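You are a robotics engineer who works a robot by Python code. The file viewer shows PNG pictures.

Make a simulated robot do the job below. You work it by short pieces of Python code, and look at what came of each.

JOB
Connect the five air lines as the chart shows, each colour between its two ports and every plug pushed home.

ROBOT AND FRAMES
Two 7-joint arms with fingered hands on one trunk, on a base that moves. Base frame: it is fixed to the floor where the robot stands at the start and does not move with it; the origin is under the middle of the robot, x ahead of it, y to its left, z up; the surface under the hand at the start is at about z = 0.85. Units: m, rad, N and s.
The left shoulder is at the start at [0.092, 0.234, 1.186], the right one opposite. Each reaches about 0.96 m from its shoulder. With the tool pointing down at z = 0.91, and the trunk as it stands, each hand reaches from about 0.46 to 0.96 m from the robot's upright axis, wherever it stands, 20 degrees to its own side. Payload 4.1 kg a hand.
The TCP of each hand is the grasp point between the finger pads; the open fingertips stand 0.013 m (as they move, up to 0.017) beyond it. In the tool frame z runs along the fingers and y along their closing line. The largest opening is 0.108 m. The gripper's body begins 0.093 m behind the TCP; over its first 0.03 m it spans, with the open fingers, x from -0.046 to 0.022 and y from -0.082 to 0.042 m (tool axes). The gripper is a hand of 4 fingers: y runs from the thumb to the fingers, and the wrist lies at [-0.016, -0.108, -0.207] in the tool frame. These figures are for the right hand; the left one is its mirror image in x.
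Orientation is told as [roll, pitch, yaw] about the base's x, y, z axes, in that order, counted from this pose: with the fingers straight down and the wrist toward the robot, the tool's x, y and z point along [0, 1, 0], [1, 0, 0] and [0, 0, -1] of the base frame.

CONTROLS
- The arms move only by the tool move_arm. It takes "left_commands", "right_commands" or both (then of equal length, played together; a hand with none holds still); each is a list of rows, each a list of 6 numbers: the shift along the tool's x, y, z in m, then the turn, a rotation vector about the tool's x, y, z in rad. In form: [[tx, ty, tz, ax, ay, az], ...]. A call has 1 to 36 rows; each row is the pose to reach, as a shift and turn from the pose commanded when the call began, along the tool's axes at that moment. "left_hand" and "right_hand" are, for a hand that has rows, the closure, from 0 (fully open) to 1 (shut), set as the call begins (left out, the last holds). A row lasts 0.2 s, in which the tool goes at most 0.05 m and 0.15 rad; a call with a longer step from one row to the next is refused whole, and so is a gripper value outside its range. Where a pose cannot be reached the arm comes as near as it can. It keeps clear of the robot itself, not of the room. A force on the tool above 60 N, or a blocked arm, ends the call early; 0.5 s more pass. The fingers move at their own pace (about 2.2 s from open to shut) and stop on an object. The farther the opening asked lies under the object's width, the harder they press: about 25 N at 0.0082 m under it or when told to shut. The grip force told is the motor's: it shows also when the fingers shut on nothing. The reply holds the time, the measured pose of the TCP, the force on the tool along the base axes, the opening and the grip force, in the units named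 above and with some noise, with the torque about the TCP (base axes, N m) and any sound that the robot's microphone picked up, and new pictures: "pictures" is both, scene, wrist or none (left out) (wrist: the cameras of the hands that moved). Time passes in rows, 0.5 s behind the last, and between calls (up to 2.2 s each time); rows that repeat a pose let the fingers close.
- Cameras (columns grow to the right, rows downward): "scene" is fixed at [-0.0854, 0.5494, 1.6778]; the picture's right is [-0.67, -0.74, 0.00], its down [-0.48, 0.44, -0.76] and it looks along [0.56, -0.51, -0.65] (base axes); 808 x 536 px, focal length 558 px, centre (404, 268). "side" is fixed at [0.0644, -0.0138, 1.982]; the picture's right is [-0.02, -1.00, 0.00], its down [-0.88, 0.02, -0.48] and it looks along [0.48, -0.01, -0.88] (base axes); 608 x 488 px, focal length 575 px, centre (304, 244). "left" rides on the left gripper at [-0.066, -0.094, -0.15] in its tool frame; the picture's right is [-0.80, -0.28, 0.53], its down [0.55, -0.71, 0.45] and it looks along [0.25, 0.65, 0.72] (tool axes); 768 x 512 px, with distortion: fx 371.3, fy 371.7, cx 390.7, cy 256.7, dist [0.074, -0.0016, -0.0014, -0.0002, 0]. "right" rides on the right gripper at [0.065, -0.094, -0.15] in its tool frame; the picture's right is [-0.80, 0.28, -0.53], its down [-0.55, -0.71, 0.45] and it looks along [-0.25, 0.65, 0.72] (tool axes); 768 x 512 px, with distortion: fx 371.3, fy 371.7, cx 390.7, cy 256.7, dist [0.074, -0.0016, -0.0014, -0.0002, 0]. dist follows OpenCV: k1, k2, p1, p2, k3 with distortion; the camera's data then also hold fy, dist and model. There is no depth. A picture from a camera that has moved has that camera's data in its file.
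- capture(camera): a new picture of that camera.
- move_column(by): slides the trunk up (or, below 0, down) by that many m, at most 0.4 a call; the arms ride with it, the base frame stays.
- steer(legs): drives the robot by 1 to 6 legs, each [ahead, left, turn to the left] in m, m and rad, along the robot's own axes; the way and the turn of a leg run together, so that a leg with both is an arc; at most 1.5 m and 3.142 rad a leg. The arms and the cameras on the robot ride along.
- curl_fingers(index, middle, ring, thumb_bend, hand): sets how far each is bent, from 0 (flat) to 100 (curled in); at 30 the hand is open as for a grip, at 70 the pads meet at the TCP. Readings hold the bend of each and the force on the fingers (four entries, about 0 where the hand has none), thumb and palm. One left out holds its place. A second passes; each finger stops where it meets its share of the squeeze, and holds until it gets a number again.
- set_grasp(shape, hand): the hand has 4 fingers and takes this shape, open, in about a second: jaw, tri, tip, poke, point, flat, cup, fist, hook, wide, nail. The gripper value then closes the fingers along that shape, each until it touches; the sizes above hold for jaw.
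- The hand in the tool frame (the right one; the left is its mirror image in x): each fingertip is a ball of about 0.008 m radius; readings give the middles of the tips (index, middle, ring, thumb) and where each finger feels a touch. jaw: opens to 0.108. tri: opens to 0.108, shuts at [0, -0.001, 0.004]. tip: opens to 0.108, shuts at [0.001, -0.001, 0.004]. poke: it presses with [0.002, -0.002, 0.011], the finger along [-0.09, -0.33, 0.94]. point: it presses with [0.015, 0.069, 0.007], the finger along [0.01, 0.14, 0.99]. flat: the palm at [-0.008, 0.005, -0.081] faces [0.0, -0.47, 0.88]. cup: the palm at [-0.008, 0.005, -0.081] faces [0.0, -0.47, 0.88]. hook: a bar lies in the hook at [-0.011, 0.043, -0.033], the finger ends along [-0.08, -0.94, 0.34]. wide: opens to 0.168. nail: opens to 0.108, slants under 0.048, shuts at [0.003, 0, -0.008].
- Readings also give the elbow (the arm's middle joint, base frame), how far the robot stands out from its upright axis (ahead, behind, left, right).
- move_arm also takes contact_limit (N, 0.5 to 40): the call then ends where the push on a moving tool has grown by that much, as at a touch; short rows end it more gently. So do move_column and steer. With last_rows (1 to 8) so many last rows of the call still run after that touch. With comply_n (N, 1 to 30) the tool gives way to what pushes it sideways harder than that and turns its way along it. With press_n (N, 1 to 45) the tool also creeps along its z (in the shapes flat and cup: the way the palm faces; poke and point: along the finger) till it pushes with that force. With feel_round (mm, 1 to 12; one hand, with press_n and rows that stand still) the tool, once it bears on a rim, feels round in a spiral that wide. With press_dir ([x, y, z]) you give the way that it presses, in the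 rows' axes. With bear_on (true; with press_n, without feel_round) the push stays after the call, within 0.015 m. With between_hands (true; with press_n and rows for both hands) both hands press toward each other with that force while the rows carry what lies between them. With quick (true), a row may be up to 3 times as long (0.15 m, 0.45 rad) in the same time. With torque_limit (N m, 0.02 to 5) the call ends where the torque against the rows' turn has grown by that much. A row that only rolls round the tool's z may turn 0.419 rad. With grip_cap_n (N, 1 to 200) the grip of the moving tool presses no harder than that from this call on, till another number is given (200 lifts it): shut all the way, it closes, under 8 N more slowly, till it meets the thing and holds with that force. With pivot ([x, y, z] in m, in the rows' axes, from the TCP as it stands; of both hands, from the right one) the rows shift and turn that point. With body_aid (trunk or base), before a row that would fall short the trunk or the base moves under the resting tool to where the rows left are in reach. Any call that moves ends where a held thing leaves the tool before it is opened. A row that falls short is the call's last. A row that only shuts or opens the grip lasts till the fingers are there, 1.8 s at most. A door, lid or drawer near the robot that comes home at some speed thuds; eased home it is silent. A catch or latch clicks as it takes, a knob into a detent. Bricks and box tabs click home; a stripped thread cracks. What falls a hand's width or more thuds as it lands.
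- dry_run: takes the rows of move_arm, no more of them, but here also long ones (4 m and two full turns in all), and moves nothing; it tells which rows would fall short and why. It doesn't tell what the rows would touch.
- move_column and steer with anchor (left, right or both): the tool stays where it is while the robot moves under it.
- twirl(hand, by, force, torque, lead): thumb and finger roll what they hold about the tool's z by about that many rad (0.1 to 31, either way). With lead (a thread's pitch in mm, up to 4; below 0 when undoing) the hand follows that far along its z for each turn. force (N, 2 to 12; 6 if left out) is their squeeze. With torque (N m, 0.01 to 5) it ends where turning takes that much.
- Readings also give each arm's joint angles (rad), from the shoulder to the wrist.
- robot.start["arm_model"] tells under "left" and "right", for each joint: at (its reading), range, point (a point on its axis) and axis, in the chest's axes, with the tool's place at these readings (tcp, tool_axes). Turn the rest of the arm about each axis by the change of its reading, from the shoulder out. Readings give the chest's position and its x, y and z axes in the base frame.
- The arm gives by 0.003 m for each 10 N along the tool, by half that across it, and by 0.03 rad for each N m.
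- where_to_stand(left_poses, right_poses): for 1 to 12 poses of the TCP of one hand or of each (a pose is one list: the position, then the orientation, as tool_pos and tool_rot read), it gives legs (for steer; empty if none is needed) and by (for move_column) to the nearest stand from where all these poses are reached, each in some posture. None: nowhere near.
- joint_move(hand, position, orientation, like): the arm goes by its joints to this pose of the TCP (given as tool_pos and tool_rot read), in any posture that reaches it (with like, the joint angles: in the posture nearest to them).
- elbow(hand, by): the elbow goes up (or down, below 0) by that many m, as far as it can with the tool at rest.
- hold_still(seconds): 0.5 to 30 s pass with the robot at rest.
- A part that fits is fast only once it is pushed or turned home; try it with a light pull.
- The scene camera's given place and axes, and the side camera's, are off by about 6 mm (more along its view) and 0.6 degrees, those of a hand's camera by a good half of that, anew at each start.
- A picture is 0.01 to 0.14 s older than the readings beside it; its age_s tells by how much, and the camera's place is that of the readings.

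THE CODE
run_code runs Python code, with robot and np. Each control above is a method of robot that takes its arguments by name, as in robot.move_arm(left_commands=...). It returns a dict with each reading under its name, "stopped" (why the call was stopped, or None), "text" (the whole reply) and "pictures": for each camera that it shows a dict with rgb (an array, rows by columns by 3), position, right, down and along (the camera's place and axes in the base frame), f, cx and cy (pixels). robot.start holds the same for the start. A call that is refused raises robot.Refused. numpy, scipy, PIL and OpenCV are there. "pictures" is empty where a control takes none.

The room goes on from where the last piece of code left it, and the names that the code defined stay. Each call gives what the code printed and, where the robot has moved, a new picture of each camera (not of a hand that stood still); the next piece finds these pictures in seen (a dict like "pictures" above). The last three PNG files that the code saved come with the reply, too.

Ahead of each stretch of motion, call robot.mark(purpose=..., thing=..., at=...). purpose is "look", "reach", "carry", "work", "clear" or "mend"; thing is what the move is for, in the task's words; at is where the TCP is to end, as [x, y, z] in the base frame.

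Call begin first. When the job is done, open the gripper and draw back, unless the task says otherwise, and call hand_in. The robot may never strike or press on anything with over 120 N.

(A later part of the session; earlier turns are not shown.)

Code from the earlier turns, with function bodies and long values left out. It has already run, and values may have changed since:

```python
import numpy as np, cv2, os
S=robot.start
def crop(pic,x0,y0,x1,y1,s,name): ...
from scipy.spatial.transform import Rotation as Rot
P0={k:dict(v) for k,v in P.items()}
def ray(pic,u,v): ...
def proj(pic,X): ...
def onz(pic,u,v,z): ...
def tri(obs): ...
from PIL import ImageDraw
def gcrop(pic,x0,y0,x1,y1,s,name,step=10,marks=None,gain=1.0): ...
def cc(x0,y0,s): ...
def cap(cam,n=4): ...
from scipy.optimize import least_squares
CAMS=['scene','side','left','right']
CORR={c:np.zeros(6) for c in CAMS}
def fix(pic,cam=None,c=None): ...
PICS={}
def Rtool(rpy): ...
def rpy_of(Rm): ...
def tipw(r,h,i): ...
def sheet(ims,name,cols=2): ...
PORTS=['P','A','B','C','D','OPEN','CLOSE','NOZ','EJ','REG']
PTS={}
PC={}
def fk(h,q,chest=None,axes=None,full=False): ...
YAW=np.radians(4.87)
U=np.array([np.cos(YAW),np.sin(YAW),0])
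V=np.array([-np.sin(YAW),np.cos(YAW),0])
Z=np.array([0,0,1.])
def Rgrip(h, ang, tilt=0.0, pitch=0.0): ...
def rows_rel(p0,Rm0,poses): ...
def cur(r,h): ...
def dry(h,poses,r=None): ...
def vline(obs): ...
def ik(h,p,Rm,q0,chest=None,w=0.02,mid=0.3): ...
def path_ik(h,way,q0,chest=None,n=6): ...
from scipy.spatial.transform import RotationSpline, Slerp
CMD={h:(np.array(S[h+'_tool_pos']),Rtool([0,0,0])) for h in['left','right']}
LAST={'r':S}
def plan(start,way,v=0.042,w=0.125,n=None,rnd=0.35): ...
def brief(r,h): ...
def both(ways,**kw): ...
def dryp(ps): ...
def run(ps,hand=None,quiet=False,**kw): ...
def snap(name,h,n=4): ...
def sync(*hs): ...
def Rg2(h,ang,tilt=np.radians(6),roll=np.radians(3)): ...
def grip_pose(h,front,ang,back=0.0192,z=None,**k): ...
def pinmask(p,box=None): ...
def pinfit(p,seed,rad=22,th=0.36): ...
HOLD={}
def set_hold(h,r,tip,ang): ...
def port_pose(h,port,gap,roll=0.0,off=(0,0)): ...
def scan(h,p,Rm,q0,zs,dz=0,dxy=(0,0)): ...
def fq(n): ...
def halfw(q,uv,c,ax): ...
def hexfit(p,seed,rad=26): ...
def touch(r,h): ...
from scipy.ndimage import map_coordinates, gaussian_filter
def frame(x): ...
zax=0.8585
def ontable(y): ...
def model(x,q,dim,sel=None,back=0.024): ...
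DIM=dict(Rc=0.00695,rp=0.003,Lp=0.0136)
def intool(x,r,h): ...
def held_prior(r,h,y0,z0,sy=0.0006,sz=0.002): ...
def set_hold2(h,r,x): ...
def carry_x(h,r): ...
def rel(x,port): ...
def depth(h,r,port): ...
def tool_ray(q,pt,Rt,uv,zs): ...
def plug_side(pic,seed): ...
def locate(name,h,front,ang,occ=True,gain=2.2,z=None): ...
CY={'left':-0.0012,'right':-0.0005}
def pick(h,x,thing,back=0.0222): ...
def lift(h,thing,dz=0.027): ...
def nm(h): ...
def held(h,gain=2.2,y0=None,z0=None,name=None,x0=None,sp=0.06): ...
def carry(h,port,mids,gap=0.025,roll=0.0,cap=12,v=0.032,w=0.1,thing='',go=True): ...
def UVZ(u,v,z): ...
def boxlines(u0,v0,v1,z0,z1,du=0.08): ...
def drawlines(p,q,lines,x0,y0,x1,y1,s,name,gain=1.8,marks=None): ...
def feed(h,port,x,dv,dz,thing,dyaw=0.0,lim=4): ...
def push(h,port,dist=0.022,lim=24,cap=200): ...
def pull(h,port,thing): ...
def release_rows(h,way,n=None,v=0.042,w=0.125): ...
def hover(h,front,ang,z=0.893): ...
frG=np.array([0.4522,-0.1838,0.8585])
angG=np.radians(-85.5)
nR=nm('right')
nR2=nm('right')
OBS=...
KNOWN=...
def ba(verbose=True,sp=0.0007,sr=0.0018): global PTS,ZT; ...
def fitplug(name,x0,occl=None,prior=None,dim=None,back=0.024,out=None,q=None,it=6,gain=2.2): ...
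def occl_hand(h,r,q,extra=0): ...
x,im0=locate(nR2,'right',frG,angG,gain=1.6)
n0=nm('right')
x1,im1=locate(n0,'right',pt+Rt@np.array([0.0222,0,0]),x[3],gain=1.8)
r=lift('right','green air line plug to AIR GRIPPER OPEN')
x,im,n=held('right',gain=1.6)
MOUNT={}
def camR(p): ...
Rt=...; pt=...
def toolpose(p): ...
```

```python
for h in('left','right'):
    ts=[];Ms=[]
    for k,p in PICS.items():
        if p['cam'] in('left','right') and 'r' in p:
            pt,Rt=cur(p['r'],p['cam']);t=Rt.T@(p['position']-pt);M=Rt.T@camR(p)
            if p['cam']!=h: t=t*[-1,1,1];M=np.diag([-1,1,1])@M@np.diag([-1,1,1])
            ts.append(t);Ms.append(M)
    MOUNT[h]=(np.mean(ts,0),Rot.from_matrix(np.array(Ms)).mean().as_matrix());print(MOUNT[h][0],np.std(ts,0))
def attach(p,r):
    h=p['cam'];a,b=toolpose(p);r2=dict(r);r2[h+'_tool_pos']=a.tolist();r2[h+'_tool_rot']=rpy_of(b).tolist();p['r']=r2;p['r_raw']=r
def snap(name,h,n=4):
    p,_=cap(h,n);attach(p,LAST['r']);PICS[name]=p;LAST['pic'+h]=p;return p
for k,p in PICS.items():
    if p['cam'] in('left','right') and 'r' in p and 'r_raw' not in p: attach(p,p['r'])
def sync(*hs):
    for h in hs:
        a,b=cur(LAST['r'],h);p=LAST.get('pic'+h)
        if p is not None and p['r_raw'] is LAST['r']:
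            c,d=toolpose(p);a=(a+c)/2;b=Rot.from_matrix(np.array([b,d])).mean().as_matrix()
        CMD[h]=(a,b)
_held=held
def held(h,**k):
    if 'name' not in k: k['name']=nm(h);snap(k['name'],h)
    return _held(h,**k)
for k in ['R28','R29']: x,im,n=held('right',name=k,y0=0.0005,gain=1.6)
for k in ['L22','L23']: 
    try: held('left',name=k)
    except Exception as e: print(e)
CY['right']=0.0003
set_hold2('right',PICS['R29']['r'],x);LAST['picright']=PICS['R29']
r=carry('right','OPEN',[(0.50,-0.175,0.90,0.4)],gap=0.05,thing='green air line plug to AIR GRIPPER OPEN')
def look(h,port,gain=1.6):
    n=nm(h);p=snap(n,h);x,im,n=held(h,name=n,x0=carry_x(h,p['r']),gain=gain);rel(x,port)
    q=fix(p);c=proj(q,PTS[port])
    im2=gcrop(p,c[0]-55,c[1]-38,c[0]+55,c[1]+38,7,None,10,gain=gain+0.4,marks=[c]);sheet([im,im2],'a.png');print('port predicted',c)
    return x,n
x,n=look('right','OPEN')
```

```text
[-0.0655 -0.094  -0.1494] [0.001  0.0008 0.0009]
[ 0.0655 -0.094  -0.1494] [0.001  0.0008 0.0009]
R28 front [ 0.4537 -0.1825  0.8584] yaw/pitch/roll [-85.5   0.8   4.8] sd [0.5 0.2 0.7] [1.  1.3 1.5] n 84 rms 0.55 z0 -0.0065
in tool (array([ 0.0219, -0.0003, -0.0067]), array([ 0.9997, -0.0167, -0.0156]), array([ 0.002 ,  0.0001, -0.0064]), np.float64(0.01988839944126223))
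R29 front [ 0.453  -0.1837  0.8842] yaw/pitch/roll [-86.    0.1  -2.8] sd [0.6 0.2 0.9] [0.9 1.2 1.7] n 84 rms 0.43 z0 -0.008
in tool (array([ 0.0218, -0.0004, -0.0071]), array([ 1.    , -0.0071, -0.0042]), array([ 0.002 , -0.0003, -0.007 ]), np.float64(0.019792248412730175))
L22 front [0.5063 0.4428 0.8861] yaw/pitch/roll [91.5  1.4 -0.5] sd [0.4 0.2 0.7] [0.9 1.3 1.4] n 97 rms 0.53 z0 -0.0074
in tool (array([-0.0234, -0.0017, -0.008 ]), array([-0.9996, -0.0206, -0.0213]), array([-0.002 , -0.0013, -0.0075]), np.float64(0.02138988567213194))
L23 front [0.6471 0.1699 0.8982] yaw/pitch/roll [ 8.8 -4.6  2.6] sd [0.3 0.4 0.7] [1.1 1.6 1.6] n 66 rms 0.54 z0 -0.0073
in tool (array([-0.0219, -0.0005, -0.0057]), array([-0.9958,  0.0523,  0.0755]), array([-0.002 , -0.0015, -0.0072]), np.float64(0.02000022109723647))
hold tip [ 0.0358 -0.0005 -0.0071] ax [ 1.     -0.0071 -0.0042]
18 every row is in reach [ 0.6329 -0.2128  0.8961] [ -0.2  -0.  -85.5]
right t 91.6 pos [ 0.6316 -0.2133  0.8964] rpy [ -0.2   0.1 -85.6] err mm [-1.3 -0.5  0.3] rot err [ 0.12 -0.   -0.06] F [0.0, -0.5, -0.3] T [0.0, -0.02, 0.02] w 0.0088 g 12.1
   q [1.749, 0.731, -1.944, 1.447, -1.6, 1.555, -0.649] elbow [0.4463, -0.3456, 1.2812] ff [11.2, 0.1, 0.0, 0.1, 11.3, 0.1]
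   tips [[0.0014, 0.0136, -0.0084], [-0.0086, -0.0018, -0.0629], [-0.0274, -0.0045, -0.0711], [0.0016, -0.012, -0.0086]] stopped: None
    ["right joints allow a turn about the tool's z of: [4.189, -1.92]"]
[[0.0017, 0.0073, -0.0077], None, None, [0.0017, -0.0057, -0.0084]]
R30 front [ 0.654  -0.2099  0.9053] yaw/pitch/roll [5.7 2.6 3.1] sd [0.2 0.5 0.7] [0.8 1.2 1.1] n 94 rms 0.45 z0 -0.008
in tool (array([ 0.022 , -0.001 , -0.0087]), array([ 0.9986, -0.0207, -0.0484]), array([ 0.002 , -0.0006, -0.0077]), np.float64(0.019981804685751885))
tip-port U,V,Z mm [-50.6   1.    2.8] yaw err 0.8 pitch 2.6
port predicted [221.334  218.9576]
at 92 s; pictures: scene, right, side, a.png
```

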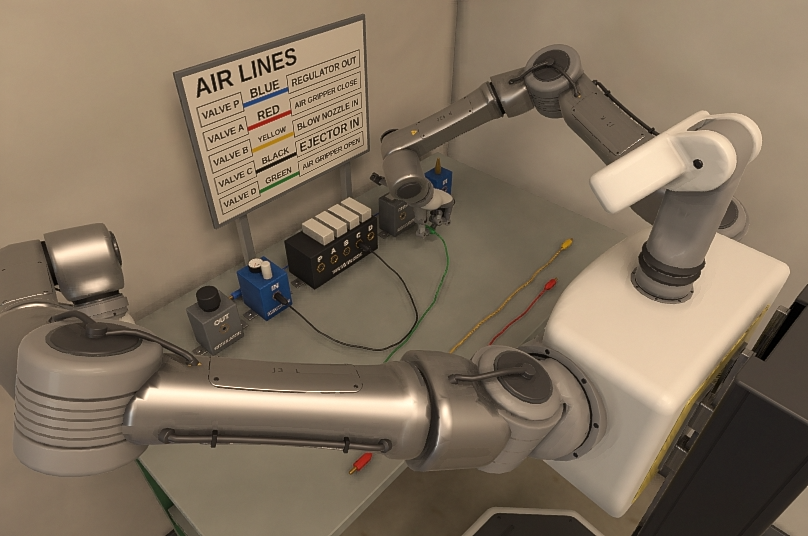

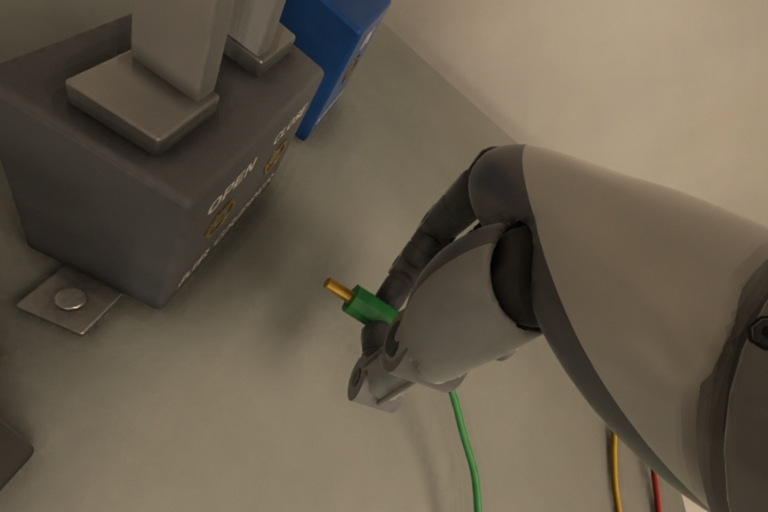

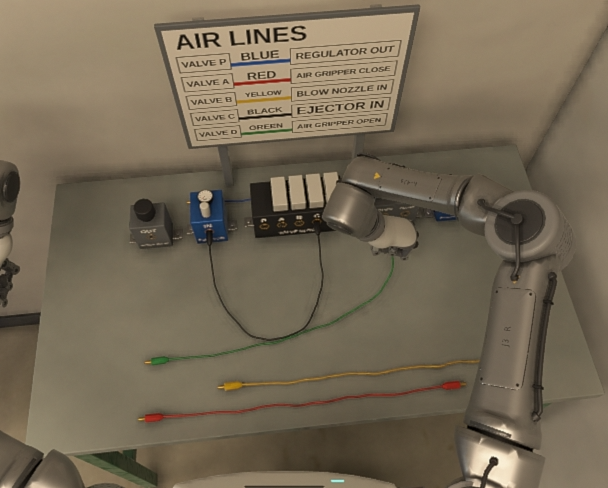

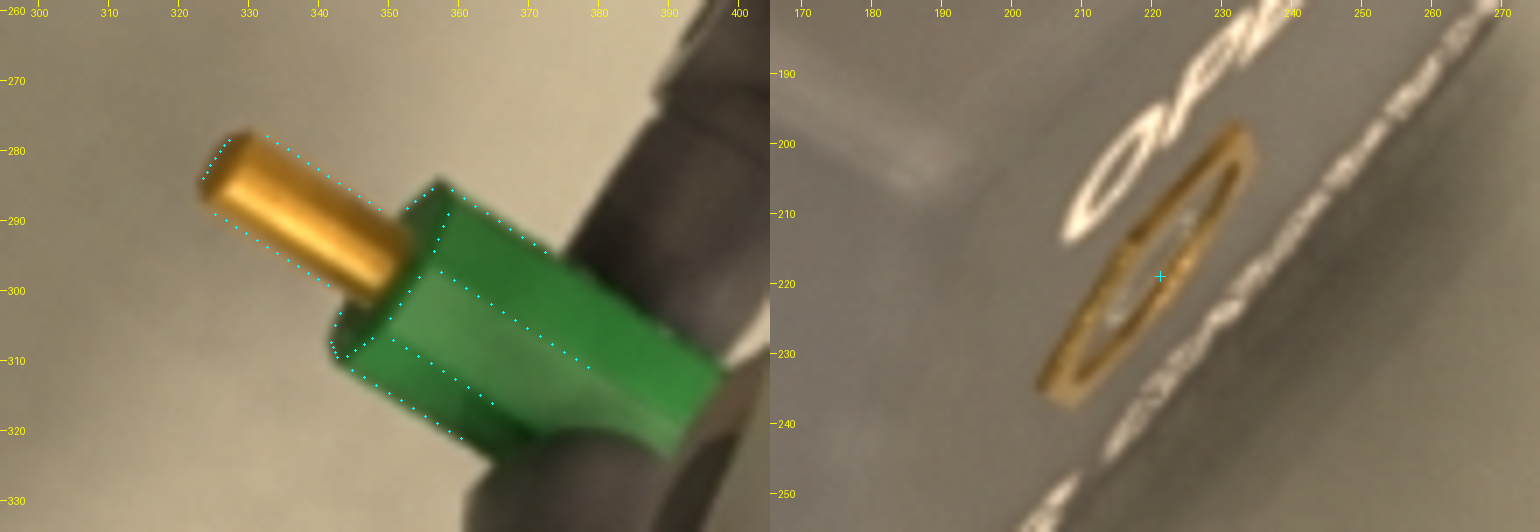

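```python
def feed(h,port,x,n,dv,dz,thing,dyaw=0.0,dpitch=0.0,lim=4):
    r=PICS[n]['r'];set_hold2(h,r,x);CMD[h]=cur(r,h);p0,Rs=CMD[h];c,a,_,_=frame(x);tip=c+a*0.014
    gap=(PTS[port]-tip)@U;R1=Rot.from_rotvec(Z*dyaw-V*dpitch).as_matrix()@Rs
    t1=tip+U*(gap-0.005)+V*dv+Z*dz;pa=t1-R1@HOLD[h]['tip']
    robot.mark(purpose='work',thing=thing,at=(pa+U*0.019).tolist())
    k=int(np.ceil((gap-0.005)/0.005));sl=Slerp([0,1],Rot.from_matrix([Rs,R1]));rows=[]
    for i in range(1,k+1):
        s=min(1,i/max(1,k-2));d=pa-p0;rows.append((p0+U*(d@U)*i/k+(d-U*(d@U))*s,sl(s).as_matrix()))
    rows+=[(pa+U*s,R1) for s in np.arange(0.002,0.0161,0.002)]
    r=run({h:rows},contact_limit=lim);o=depth(h,r,port);return r,o
def snapped(r): return 'snap' in r['text']
def insert(h,port,x,n,dv,dz,col,label,**k):
    r,o=feed(h,port,x,n,dv,dz,f'{col} air line plug into {label}',**k)
    n1=nm(h);snap(n1,h);ims=[gcrop(PICS[n1],310,240,470,370,5,None,20,gain=1.9)]
    if o[0]>1.8:
        r,o=push(h,port);n2=nm(h);snap(n2,h);ims.append(gcrop(PICS[n2],310,240,470,370,5,None,20,gain=1.9))
        if snapped(r): r=pull(h,port,f'the {col} plug in {label}');print('SNAPPED')
    sheet(ims,'a.png');return r
x,im,n=held('right',name=n,x0=x,sp=0.015,gain=1.6);d=rel(x,'OPEN')
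r=insert('right','OPEN',x,n,-(d@V)-0.0001,-d[2],'green','AIR GRIPPER OPEN')
```

```text
R30 front [ 0.6539 -0.2101  0.905 ] yaw/pitch/roll [5.1 1.5 3.1] sd [0.1 0.5 0.7] [0.8 1.1 1. ] n 94 rms 0.47 z0 -0.008
in tool (array([ 0.0219, -0.0008, -0.0084]), array([ 0.9996, -0.0097, -0.0281]), array([ 0.002 , -0.0007, -0.0079]), np.float64(0.019887818973688957))
tip-port U,V,Z mm [-50.7   0.6   2.3] yaw err 0.2 pitch 1.5
hold tip [ 0.0359 -0.001  -0.0088] ax [ 0.9996 -0.0097 -0.0281]
right t 95.1 pos [ 0.685  -0.2104  0.8933] rpy [  0.    0.1 -85.6] err mm [0. 0. 0.] rot err [ 0.03 -0.15 -0.1 ] F [-1.5, -0.8, 0.6] T [0.0, -0.03, 0.0] w 0.0086 g 11.7
   q [1.716, 0.654, -1.93, 1.215, -1.6, 1.55, -0.798] elbow [0.4591, -0.3222, 1.2621] ff [10.9, 0.0, 0.0, 0.1, 10.8, 0.1]
   tips [[0.0014, 0.0136, -0.0084], [-0.0086, -0.0018, -0.0629], [-0.0274, -0.0045, -0.0711], [0.0016, -0.012, -0.0086]] stopped: stopped in row 15 (right hand): the force on the tool changed by as much as was asked; the commanded pose now lies on the row's line, as far along as the tool got
    ["right joints allow a turn about the tool's z of: [4.189, -1.745]", "stopped in row 15 (right hand): the force on the tool changed by as much as was asked; the commanded pose now lies on the row's line, as far along as the tool got"]
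   tip-port U,V,Z mm [ 2.2 -1.7 -1. ] F(U,V,Z) [-1.6 -0.7  0.6] touch [[0.0015, 0.0087, -0.0078], None, None, [0.0016, -0.0062, -0.0087]]
right t 98.0 pos [ 0.7006 -0.2078  0.8949] rpy [ -0.1   0.1 -85.6] err mm [-6.4 -0.7  1.5] rot err [-0.07  0.09  0.01] F [-22.5, -0.9, 2.3] T [0.02, -0.2, -0.05] w 0.0089 g 24.9
   q [1.702, 0.618, -1.925, 1.121, -1.597, 1.553, -0.855] elbow [0.4622, -0.3082, 1.2537] ff [21.4, 0.1, 0.0, 0.0, 22.4, 0.0]
   tips [[0.0027, 0.0115, -0.0078], [-0.0086, -0.0018, -0.0629], [-0.0274, -0.0045, -0.0711], [0.0016, -0.012, -0.0086]] stopped: None
    ["right joints allow a turn about the tool's z of: [1.047, -1.745]", 'heard: snap']
   tip-port U,V,Z mm [18.  -0.4  0.5] F(U,V,Z) [-22.5   1.    2.3] touch [[0.0035, 0.0071, -0.0082], None, None, [0.003, -0.006, -0.0086]]
   tip-port U,V,Z mm [15.2 -0.8  0.3] F(U,V,Z) [4.3 2.2 0.7] touch [[0.0035, 0.0071, -0.0091], None, None, [0.0017, -0.0069, -0.0093]]
None []
SNAPPED
at 99 s; pictures: scene, right, side, a.png
```

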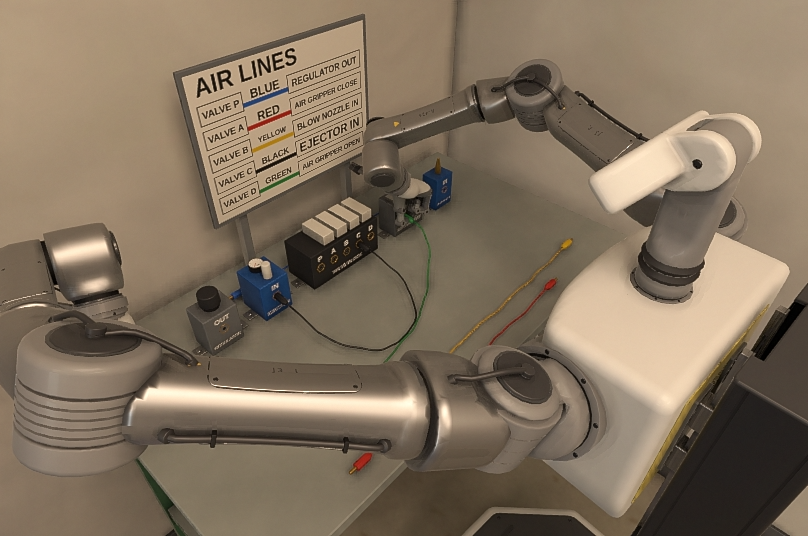

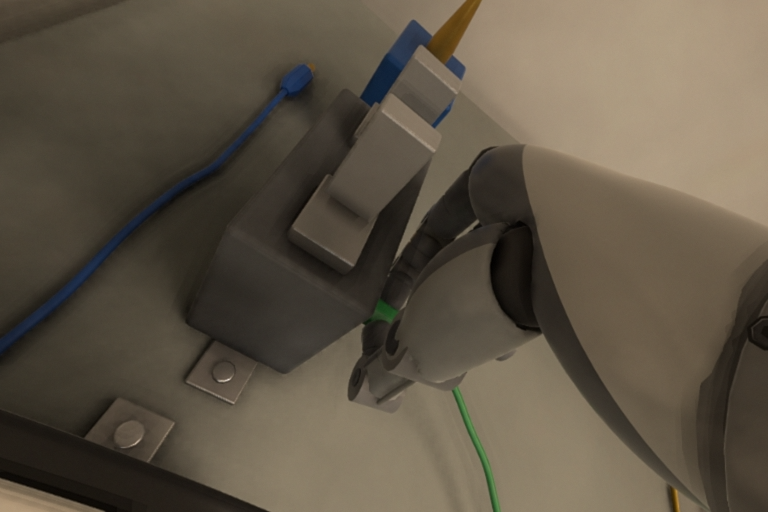

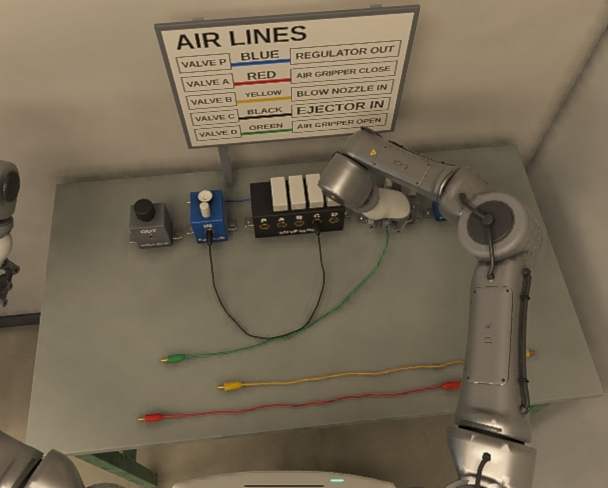

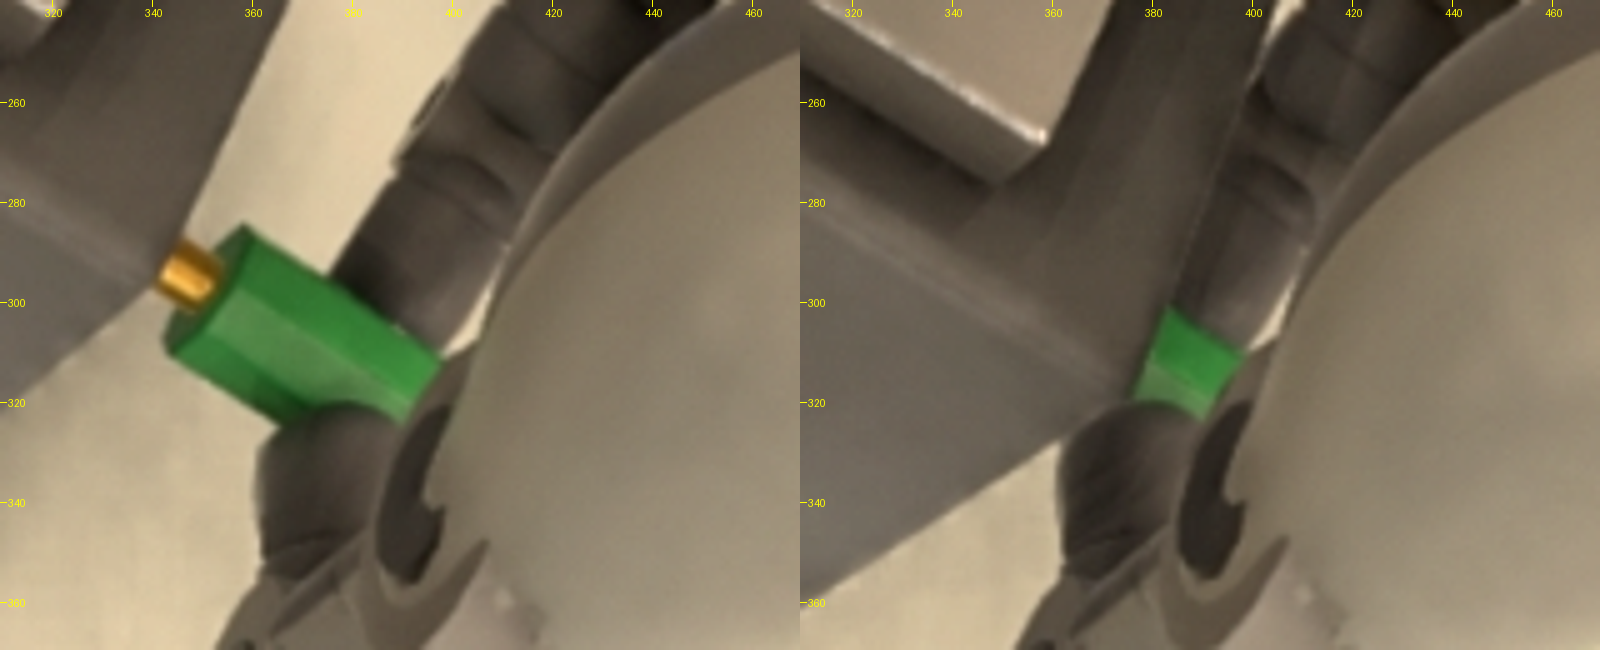

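```python
def find_plug(pic,seed,col,rad=22):
    a=pic['rgb'].astype(float);x0,y0=int(seed[0]-rad),int(seed[1]-rad);s=4
    w=cv2.resize(a[y0:y0+2*rad,x0:x0+2*rad],None,fx=s,fy=s,interpolation=cv2.INTER_CUBIC);Rr,G,B=w[...,0],w[...,1],w[...,2]
    f={'green':G-Rr,'red':Rr-G,'yellow':(Rr+G)/2-B,'blue':B-Rr}[col];bg=np.median(f);m=(f>bg+0.5*(np.percentile(f,99)-bg)).astype(np.uint8)
    m=cv2.morphologyEx(m,cv2.MORPH_OPEN,cv2.getStructuringElement(cv2.MORPH_ELLIPSE,(17,17)))
    n,lab,st,ce=cv2.connectedComponentsWithStats(m);k=1+np.argmax(st[1:,4]);ys,xs=np.nonzero(lab==k)
    P_=np.stack([x0+(xs+.5)/s-.5,y0+(ys+.5)/s-.5],1)[::3];q=fix(pic);W=np.array([onz(q,u,v,zax) for u,v in P_])
    c=W.mean(0);ev,e=np.linalg.eigh(np.cov(W[:,:2].T));return c,np.r_[e[:,1],0]
def plug_from_side(pic,seed,col,approx):
    c,d=find_plug(pic,seed,col)
    if d[0]*np.cos(approx)+d[1]*np.sin(approx)<0: d=-d
    fr=c+d*0.0148;a=np.arctan2(d[1],d[0]);print(col,'front',fr.round(4),'dir',round(np.degrees(a),1));return fr,a
sd,_=cap('side',6);gcrop(sd,130,220,420,430,5,'a.png',20,gain=1.4)
fr,an=plug_from_side(sd,(175,358),'green',np.radians(97))
pH,RH=hover('right',fr,an)
pr_=CMD['right'][0]
way=[(pr_-U*0.09+Z*0.075+V*0.04,Rgrip('right',YAW+0.2,0)),(pH+Z*0.05-V*0.06,RH),(pH,RH)]
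rows=release_rows('right',way);print(len(rows),dryp({'right':rows+[(pH-Z*0.042,RH)]}))
print(path_ik('right',way+[(pH-Z*0.042,RH)],LAST['r']['right_joint angles']))
```

```text
green front [0.4192 0.2454 0.8585] dir 96.6
22 every row is in reach
right fingertips at the last pose, as now bent (base frame): [[0.432, 0.226, 0.86], [0.42, 0.213, 0.915], [0.419, 0.195, 0.923], [0.409, 0.223, 0.861]]
[(array([ 1.9162,  0.7535, -1.953 ,  1.6142, -1.5689,  1.5487, -0.7247]), np.float64(3.529301442215462e-05), array([ 0.4305, -0.3333,  1.3433])), (array([ 2.0805,  0.1984, -1.6911,  1.8334, -1.8783,  1.2314, -1.0738]), np.float64(2.8017629800025824e-05), array([ 0.4206, -0.1092,  1.352 ])), (array([ 2.0103,  0.0081, -1.6986,  1.6284, -1.9176,  1.2416, -1.086 ]), np.float64(5.0899390832820136e-05), array([ 0.4151, -0.0522,  1.2989])), (array([ 1.9241, -0.0401, -1.7313,  1.5971, -2.0011,  1.2496, -1.0575]), np.float64(6.072324886986053e-05), array([ 0.4211, -0.046 ,  1.2617]))]
at 99 s; pictures: scene, side, a.png
```

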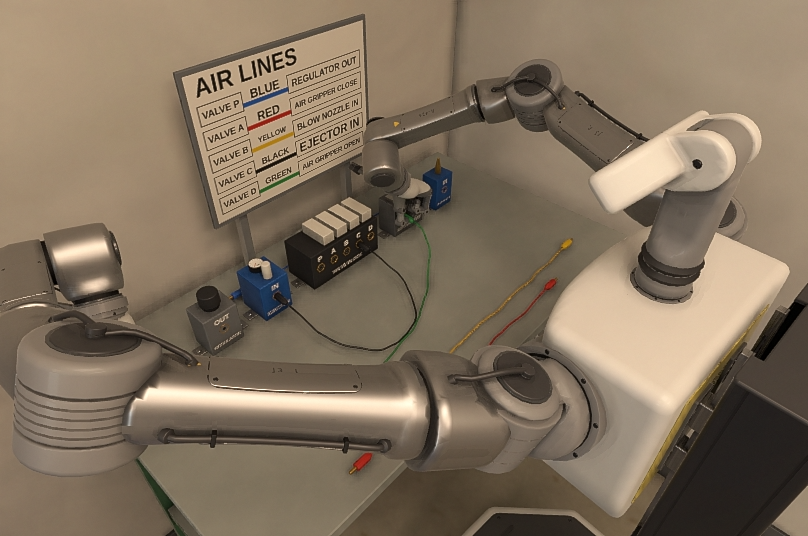

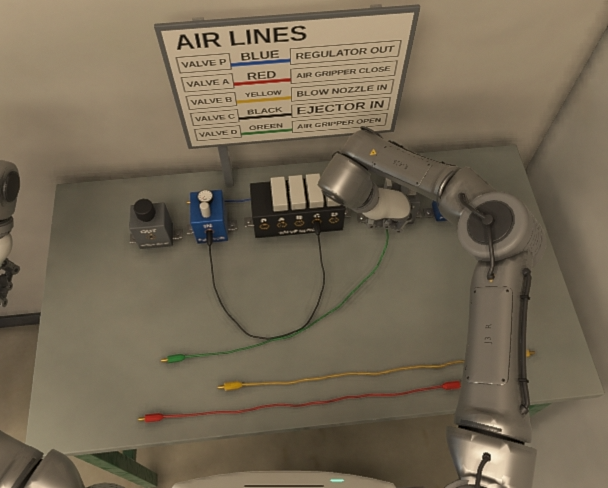

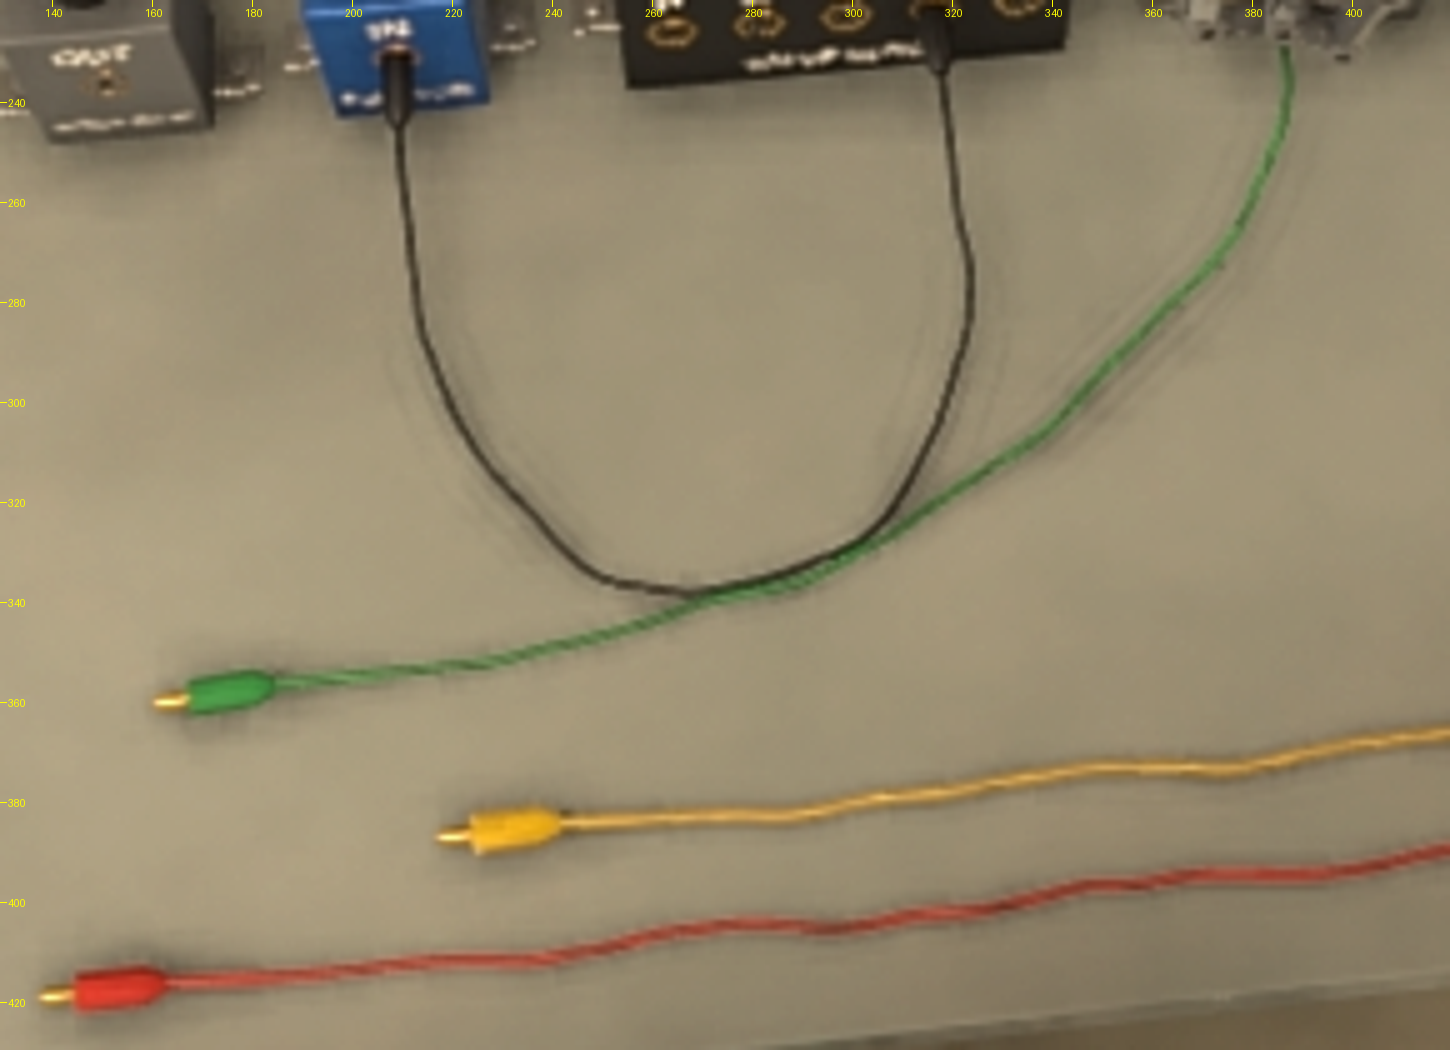

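```python
robot.mark(purpose='reach',thing='green air line, left plug',at=pH.tolist())
r=run({'right':rows},hand={'right':0.77})
n=nm('right');snap(n,'right');x,im=locate(n,'right',fr,an,gain=1.6);im.save('a.png')
```

```text
right t 104.2 pos [0.4193 0.2231 0.8929] rpy [-0.1  0.   6.8] err mm [-2.5 -0.3 -0.1] rot err [-0.11 -0.01  0.11] F [0.0, -0.2, 0.6] T [-0.01, 0.01, -0.01] w 0.0261 g 0.1
   q [1.981, 0.023, -1.658, 1.66, -1.948, 1.297, -1.087] elbow [0.4197, -0.0597, 1.2885] ff [0.0, 0.1, 0.0, 0.0, 0.0, 0.1]
   tips [[0.002, 0.0197, -0.0081], [-0.0083, -0.0046, -0.051], [-0.0268, -0.0076, -0.0604], [-0.0002, -0.0203, -0.0094]] stopped: None
    ["right joints allow a turn about the tool's z of: [4.712, -1.222]"]
R33 front [0.4193 0.2488 0.8585] yaw/pitch/roll [97.5 -0.  -0.2] sd [0.1 0.1 0.1] [0.3 0.2 1.5] n 115 rms 0.53
in tool (array([0.0258, 0.0021, 0.0353]), array([ 0.9999, -0.0152, -0.0012]))
at 104 s; pictures: scene, right, side, a.png
```

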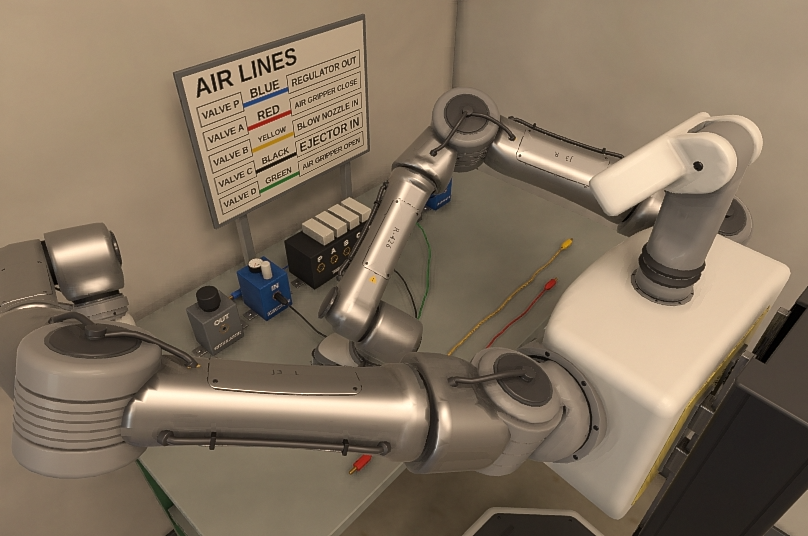

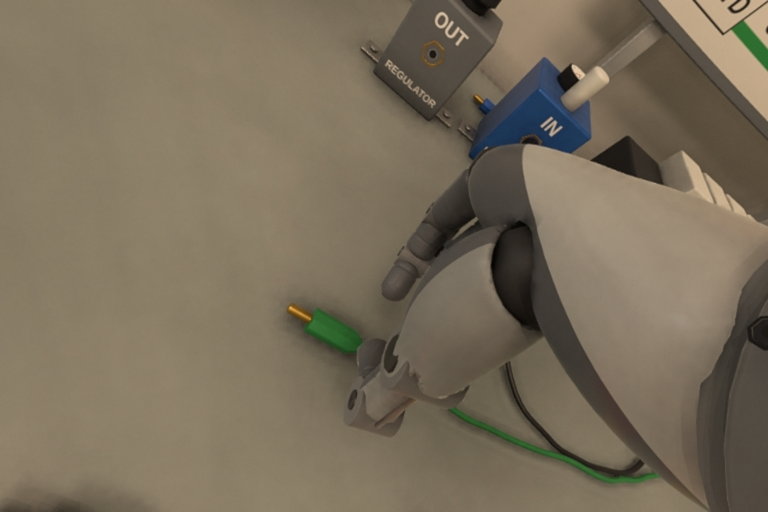

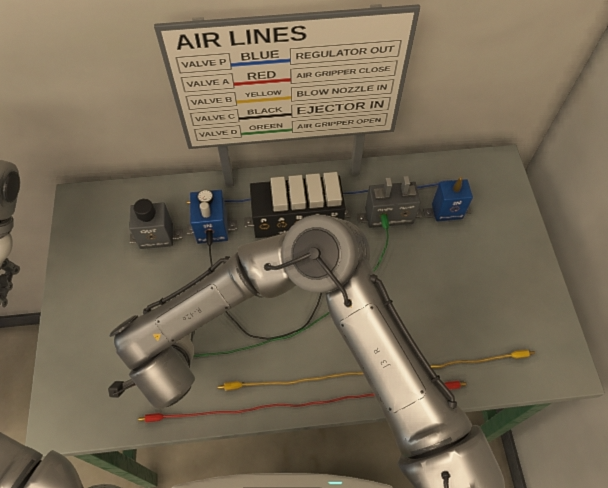

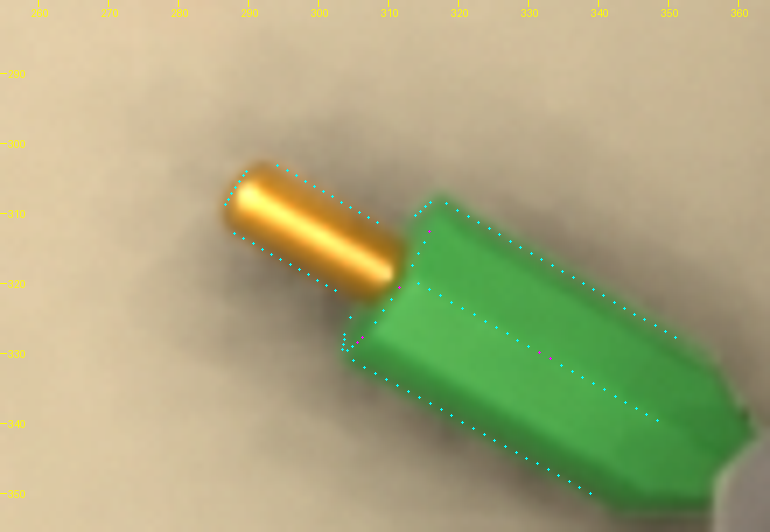

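```python
def pick(h,x,n,thing,back=0.0222):
    CMD[h]=cur(PICS[n]['r'],h);c,a,_,_=frame(x);Rg=Rgrip(h,x[3],0.0)
    pg=c-a*back-Rg[:,1]*CY[h];pg[2]=0.8500
    robot.mark(purpose='reach',thing=thing,at=[float(pg[0]),float(pg[1]),0.851])
    z0=CMD[h][0][2]
    r=run({h:plan(CMD[h],[(np.r_[pg[:2],min(z0-0.003,0.874)],Rg),(pg,Rg)],v=0.006)},contact_limit=2.5)
    if r[h+'_tool_pos'][2]>0.856: raise Exception('early touch')
    r=run({h:[CMD[h]]*4},hand={h:1.0},press_n=3,grip_cap_n=5);print(touch(r,h))
    if r[h+'_width']<0.006: raise Exception('missed')
    return r
def take(h,x,n,col,side,label):
    r=pick(h,x,n,f'{col} air line, {side} plug')
    r=lift(h,f'{col} air line plug to {label}')
    x,im,n=held(h,gain=1.6,sp=0.02);set_hold2(h,PICS[n]['r'],x);im.save('b.png');return x,n
OBS.append((n,'REG',*hexfit(PICS[n],(432,54),rad=20),0.4));print(OBS[-1],proj(fix(PICS[n]),PTS['REG']))
x,n=take('right',x,n,'green','left','VALVE D')
r=carry('right','D',[(0.49,0.13,0.94,0.4),(0.565,-0.05,0.945,0.85)],gap=0.05,roll=0.23,cap=14,thing='green air line plug to VALVE D')
x,n=look('right','D')
```

```text
('R33', 'REG', np.float64(432.491193861208), np.float64(53.41658713442594), 0.4) [433.8338  54.3916]
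right t 107.0 pos [0.4239 0.2266 0.8508] rpy [ 0.1 -0.1  7.8] err mm [0. 0. 0.] rot err [ 0.07 -0.11  0.26] F [-0.7, 0.4, 2.1] T [-0.01, -0.03, -0.01] w 0.0256 g 0.1
   q [1.887, -0.021, -1.684, 1.62, -2.046, 1.299, -1.086] elbow [0.4287, -0.0583, 1.2515] ff [2.0, 0.0, 0.0, 0.0, 0.0, 0.0]
   tips [[0.002, 0.0197, -0.0081], [-0.0083, -0.0046, -0.051], [-0.0268, -0.0076, -0.0604], [-0.0002, -0.0203, -0.0094]] stopped: stopped in row 9 (right hand): the force on the tool changed by as much as was asked; the commanded pose now lies on the row's line, as far along as the tool got
    ["right joints allow a turn about the tool's z of: [4.712, -1.222]", "stopped in row 9 (right hand): the force on the tool changed by as much as was asked; the commanded pose now lies on the row's line, as far along as the tool got"]
right t 108.9 pos [0.4236 0.2263 0.8506] rpy [ 0.2 -0.1  7.8] err mm [0. 0. 0.] rot err [ 0.19 -0.09  0.26] F [1.1, 0.4, 2.6] T [-0.01, -0.01, -0.01] w 0.0105 g 5.2
   q [1.887, -0.021, -1.684, 1.621, -2.047, 1.299, -1.084] elbow [0.4287, -0.0583, 1.2515] ff [7.1, 0.0, 0.0, 0.0, 4.8, 0.0]
   tips [[0.003, 0.011, -0.0076], [-0.0092, -0.0042, -0.0593], [-0.0274, -0.0068, -0.0677], [0.0005, -0.0139, -0.009]] stopped: None
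    ["right joints allow a turn about the tool's z of: [4.712, -1.222]"]
[[0.003, 0.0064, -0.0048], None, None, [0.0002, -0.0073, -0.009]]
right t 110.1 pos [0.4208 0.2256 0.8761] rpy [ 0.1 -0.1  7.8] err mm [-2.8 -0.7 -1.5] rot err [-0.11 -0.02 -0.  ] F [0.0, -0.2, -0.2] T [-0.02, -0.02, -0.03] w 0.0094 g 4.6
   q [1.923, 0.009, -1.648, 1.644, -2.009, 1.314, -1.105] elbow [0.4247, -0.061, 1.2686] ff [4.7, 0.0, 0.1, 0.1, 4.6, 0.0]
   tips [[0.0028, 0.0111, -0.0076], [-0.009, -0.0019, -0.0608], [-0.0276, -0.0057, -0.0696], [0.0005, -0.0139, -0.009]] stopped: None
    ["right joints allow a turn about the tool's z of: [4.712, -1.222]"]
[[0.0025, 0.0062, -0.0067], None, None, [0.001, -0.0076, -0.0098]]
R34 front [0.4164 0.2499 0.8848] yaw/pitch/roll [98.6  0.4  3.8] sd [0.6 0.1 0.9] [0.8 1.  1.3] n 87 rms 0.47 z0 -0.0083
in tool (array([ 0.023 , -0.0031, -0.0077]), array([ 0.9999, -0.0159, -0.003 ]), array([ 0.002 , -0.0028, -0.0077]), np.float64(0.020985074339726975))
hold tip [ 0.037  -0.0034 -0.0078] ax [ 0.9999 -0.0159 -0.003 ]
19 every row is in reach [ 0.6225 -0.1044  0.895 ] [ -0.4  13.2 -86.1]
right t 114.4 pos [ 0.622 -0.105  0.896] rpy [ -0.8  13.2 -86.4] err mm [-0.5 -0.6  1. ] rot err [-0.02  0.4  -0.24] F [0.4, 0.4, 0.5] T [-0.01, 0.02, 0.0] w 0.0091 g 14.1
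   q [1.648, 0.663, -1.695, 1.405, -1.559, 1.576, -0.599] elbow [0.4608, -0.3257, 1.2403] ff [12.5, 0.0, 0.0, 0.0, 12.5, 0.0]
   tips [[0.0033, 0.0109, -0.008], [-0.0096, -0.0025, -0.0632], [-0.0274, -0.0027, -0.0706], [0.0009, -0.0135, -0.0091]] stopped: None
    ["right joints allow a turn about the tool's z of: [4.363, -1.92]"]
[[0.0032, 0.0066, -0.0081], None, None, [0.0015, -0.0076, -0.0089]]
R35 front [ 0.6452 -0.1035  0.9044] yaw/pitch/roll [ 4.9  2.4 16.3] sd [0.2 0.4 1.1] [0.6 1.4 1.1] n 94 rms 0.43 z0 -0.0085
in tool (array([ 0.023 , -0.0027, -0.0083]), array([ 0.9983, -0.0345, -0.0479]), array([ 0.002 , -0.002 , -0.0073]), np.float64(0.021060821949334636))
tip-port U,V,Z mm [-50.3  -1.9   1.9] yaw err 0.1 pitch 2.4
port predicted [212.3688 225.4709]
at 114 s; pictures: scene, right, side, b.png, a.png
```

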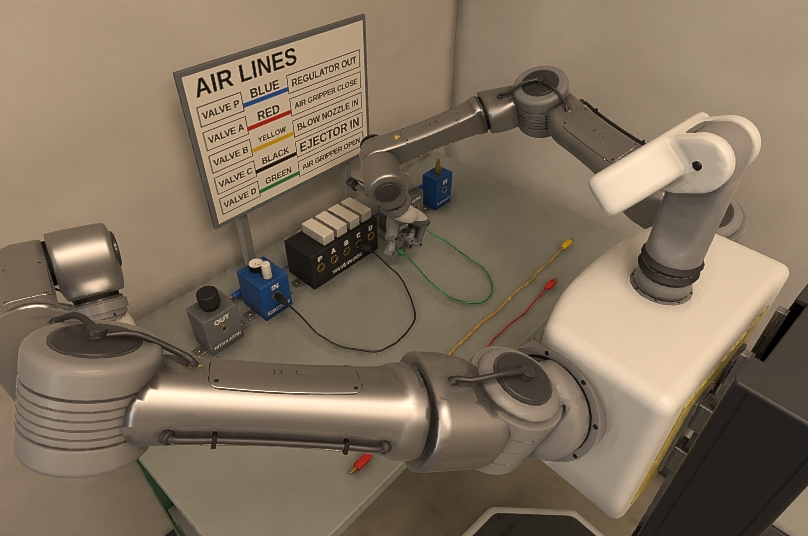

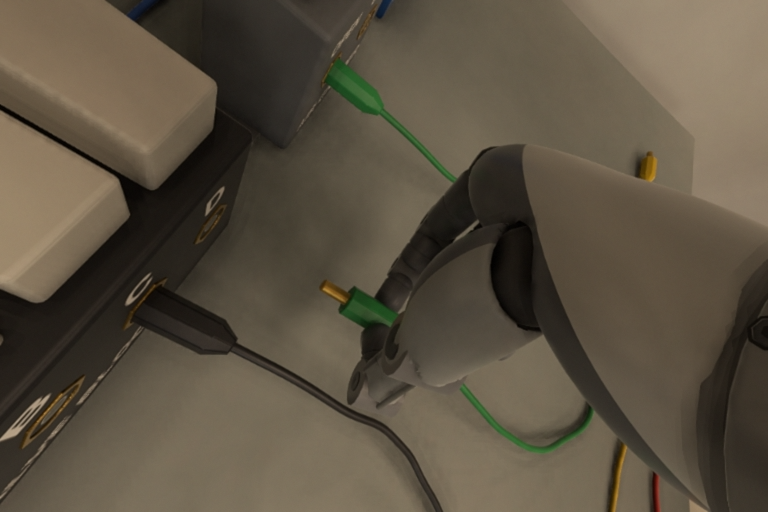

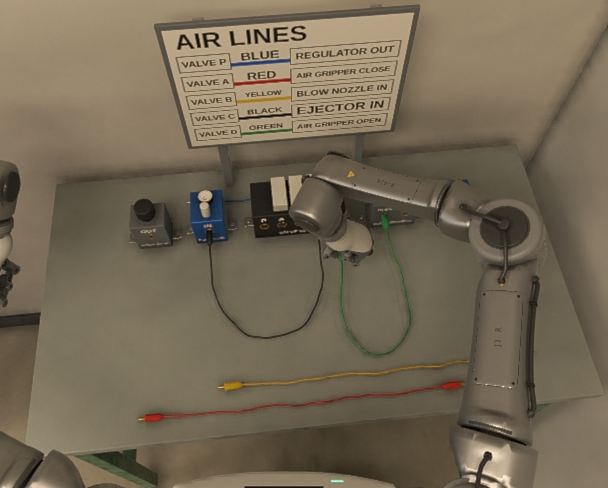

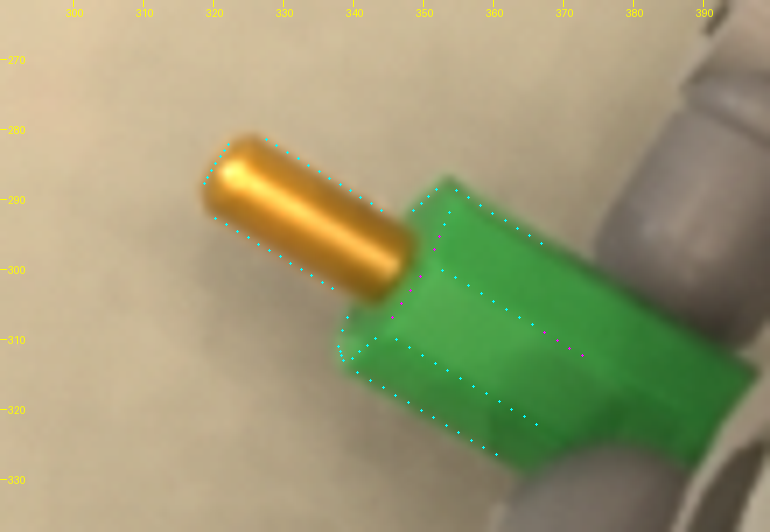

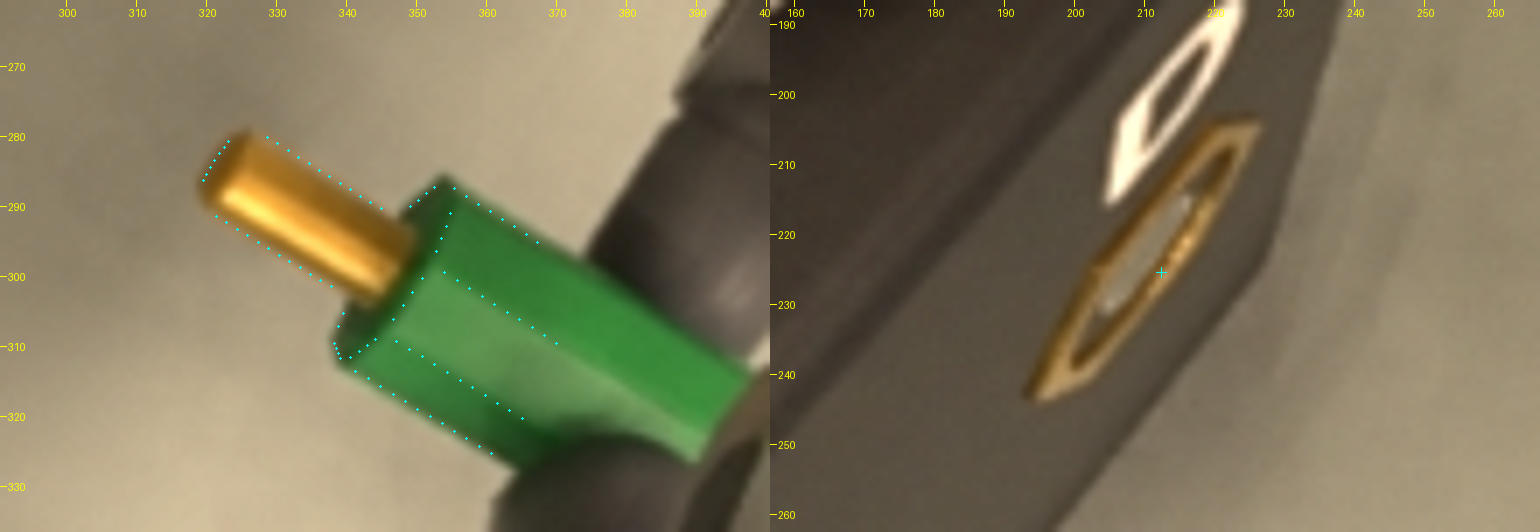

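```python
def aim(h,port,x,n,uv):
    q=fix(PICS[n]);ps=onz(q,*uv,PTS[port][2]);c,a,_,_=frame(x);d=ps-(c+a*0.014);e=ps-PTS[port]
    print('port seen-model U,V mm',round(e@U*1e3,1),round(e@V*1e3,1),' move V,Z mm',round(d@V*1e3,1),round(d[2]*1e3,1));return d@V,d[2]
x,im,n=held('right',name=n,x0=x,sp=0.03,gain=1.6)
dv,dz=aim('right','D',x,n,(210.2,222.8))
r=insert('right','D',x,n,dv,dz,'green','VALVE D',dpitch=-x[4]*0.5,dyaw=(YAW-x[3])*0.5)
```

```text
R35 front [ 0.6452 -0.1035  0.9044] yaw/pitch/roll [ 4.8  1.8 16.3] sd [0.2 0.4 1.1] [0.6 1.3 1.1] n 93 rms 0.43 z0 -0.0085
in tool (array([ 0.023 , -0.0027, -0.0083]), array([ 0.9988, -0.0298, -0.0389]), array([ 0.002 , -0.0021, -0.0074]), np.float64(0.02105108825868677))
port seen-model U,V mm 1.2 -0.5  move V,Z mm 1.5 -1.7
hold tip [ 0.037  -0.0031 -0.0088] ax [ 0.9988 -0.0298 -0.0389]
right t 118.4 pos [ 0.6776 -0.0981  0.8941] rpy [ -1.2  13.1 -86.6] err mm [0. 0. 0.] rot err [ 0.04 -0.47  0.03] F [-1.1, 0.0, 0.8] T [0.0, -0.03, 0.03] w 0.0097 g 14.2
   q [1.634, 0.569, -1.689, 1.134, -1.555, 1.587, -0.777] elbow [0.4678, -0.2953, 1.2269] ff [12.3, 0.0, 0.0, 0.0, 12.5, 0.0]
   tips [[0.0033, 0.0109, -0.008], [-0.0096, -0.0025, -0.0632], [-0.0274, -0.0027, -0.0706], [0.0006, -0.0143, -0.0088]] stopped: stopped in row 18 (right hand): the force on the tool changed by as much as was asked; the commanded pose now lies on the row's line, as far along as the tool got
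    ["right joints allow a turn about the tool's z of: [4.538, -1.92]", "stopped in row 18 (right hand): the force on the tool changed by as much as was asked; the commanded pose now lies on the row's line, as far along as the tool got"]
   tip-port U,V,Z mm [ 5.6  1.  -0.5] F(U,V,Z) [-1.1  0.1  0.8] touch [[0.0032, 0.0062, -0.0075], None, None, [0.0021, -0.008, -0.0096]]
right t 121.5 pos [ 0.6912 -0.0962  0.8951] rpy [ -1.2  13.1 -86.6] err mm [0. 0. 0.] rot err [-0.02 -0.04  0.02] F [-4.6, -0.5, 1.6] T [0.0, -0.04, -0.02] w 0.0089 g 25.4
   q [1.632, 0.545, -1.688, 1.068, -1.555, 1.587, -0.817] elbow [0.4707, -0.2849, 1.2229] ff [23.0, 0.1, 0.1, 0.1, 23.2, 0.0]
   tips [[0.004, 0.0101, -0.0078], [-0.0096, -0.0025, -0.0632], [-0.0274, -0.0027, -0.0706], [0.0006, -0.0127, -0.0095]] stopped: stopped in row 12 (right hand): the force on the tool changed by as much as was asked; the commanded pose now lies on the row's line, as far along as the tool got
    ["right joints allow a turn about the tool's z of: [1.047, -1.92]", 'heard: snap', "stopped in row 12 (right hand): the force on the tool changed by as much as was asked; the commanded pose now lies on the row's line, as far along as the tool got"]
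   tip-port U,V,Z mm [19.3  1.7  0.5] F(U,V,Z) [-4.6 -0.1  1.6] touch [[0.0021, 0.0055, -0.0084], None, None, [0.0021, -0.0066, -0.0087]]
   tip-port U,V,Z mm [18.2  0.4 -1.2] F(U,V,Z) [3.7 1.5 1.4] touch [[0.0026, 0.0062, -0.0089], None, None, [0.0018, -0.0078, -0.0085]]
None []
SNAPPED
at 123 s; pictures: scene, right, side, a.png
```

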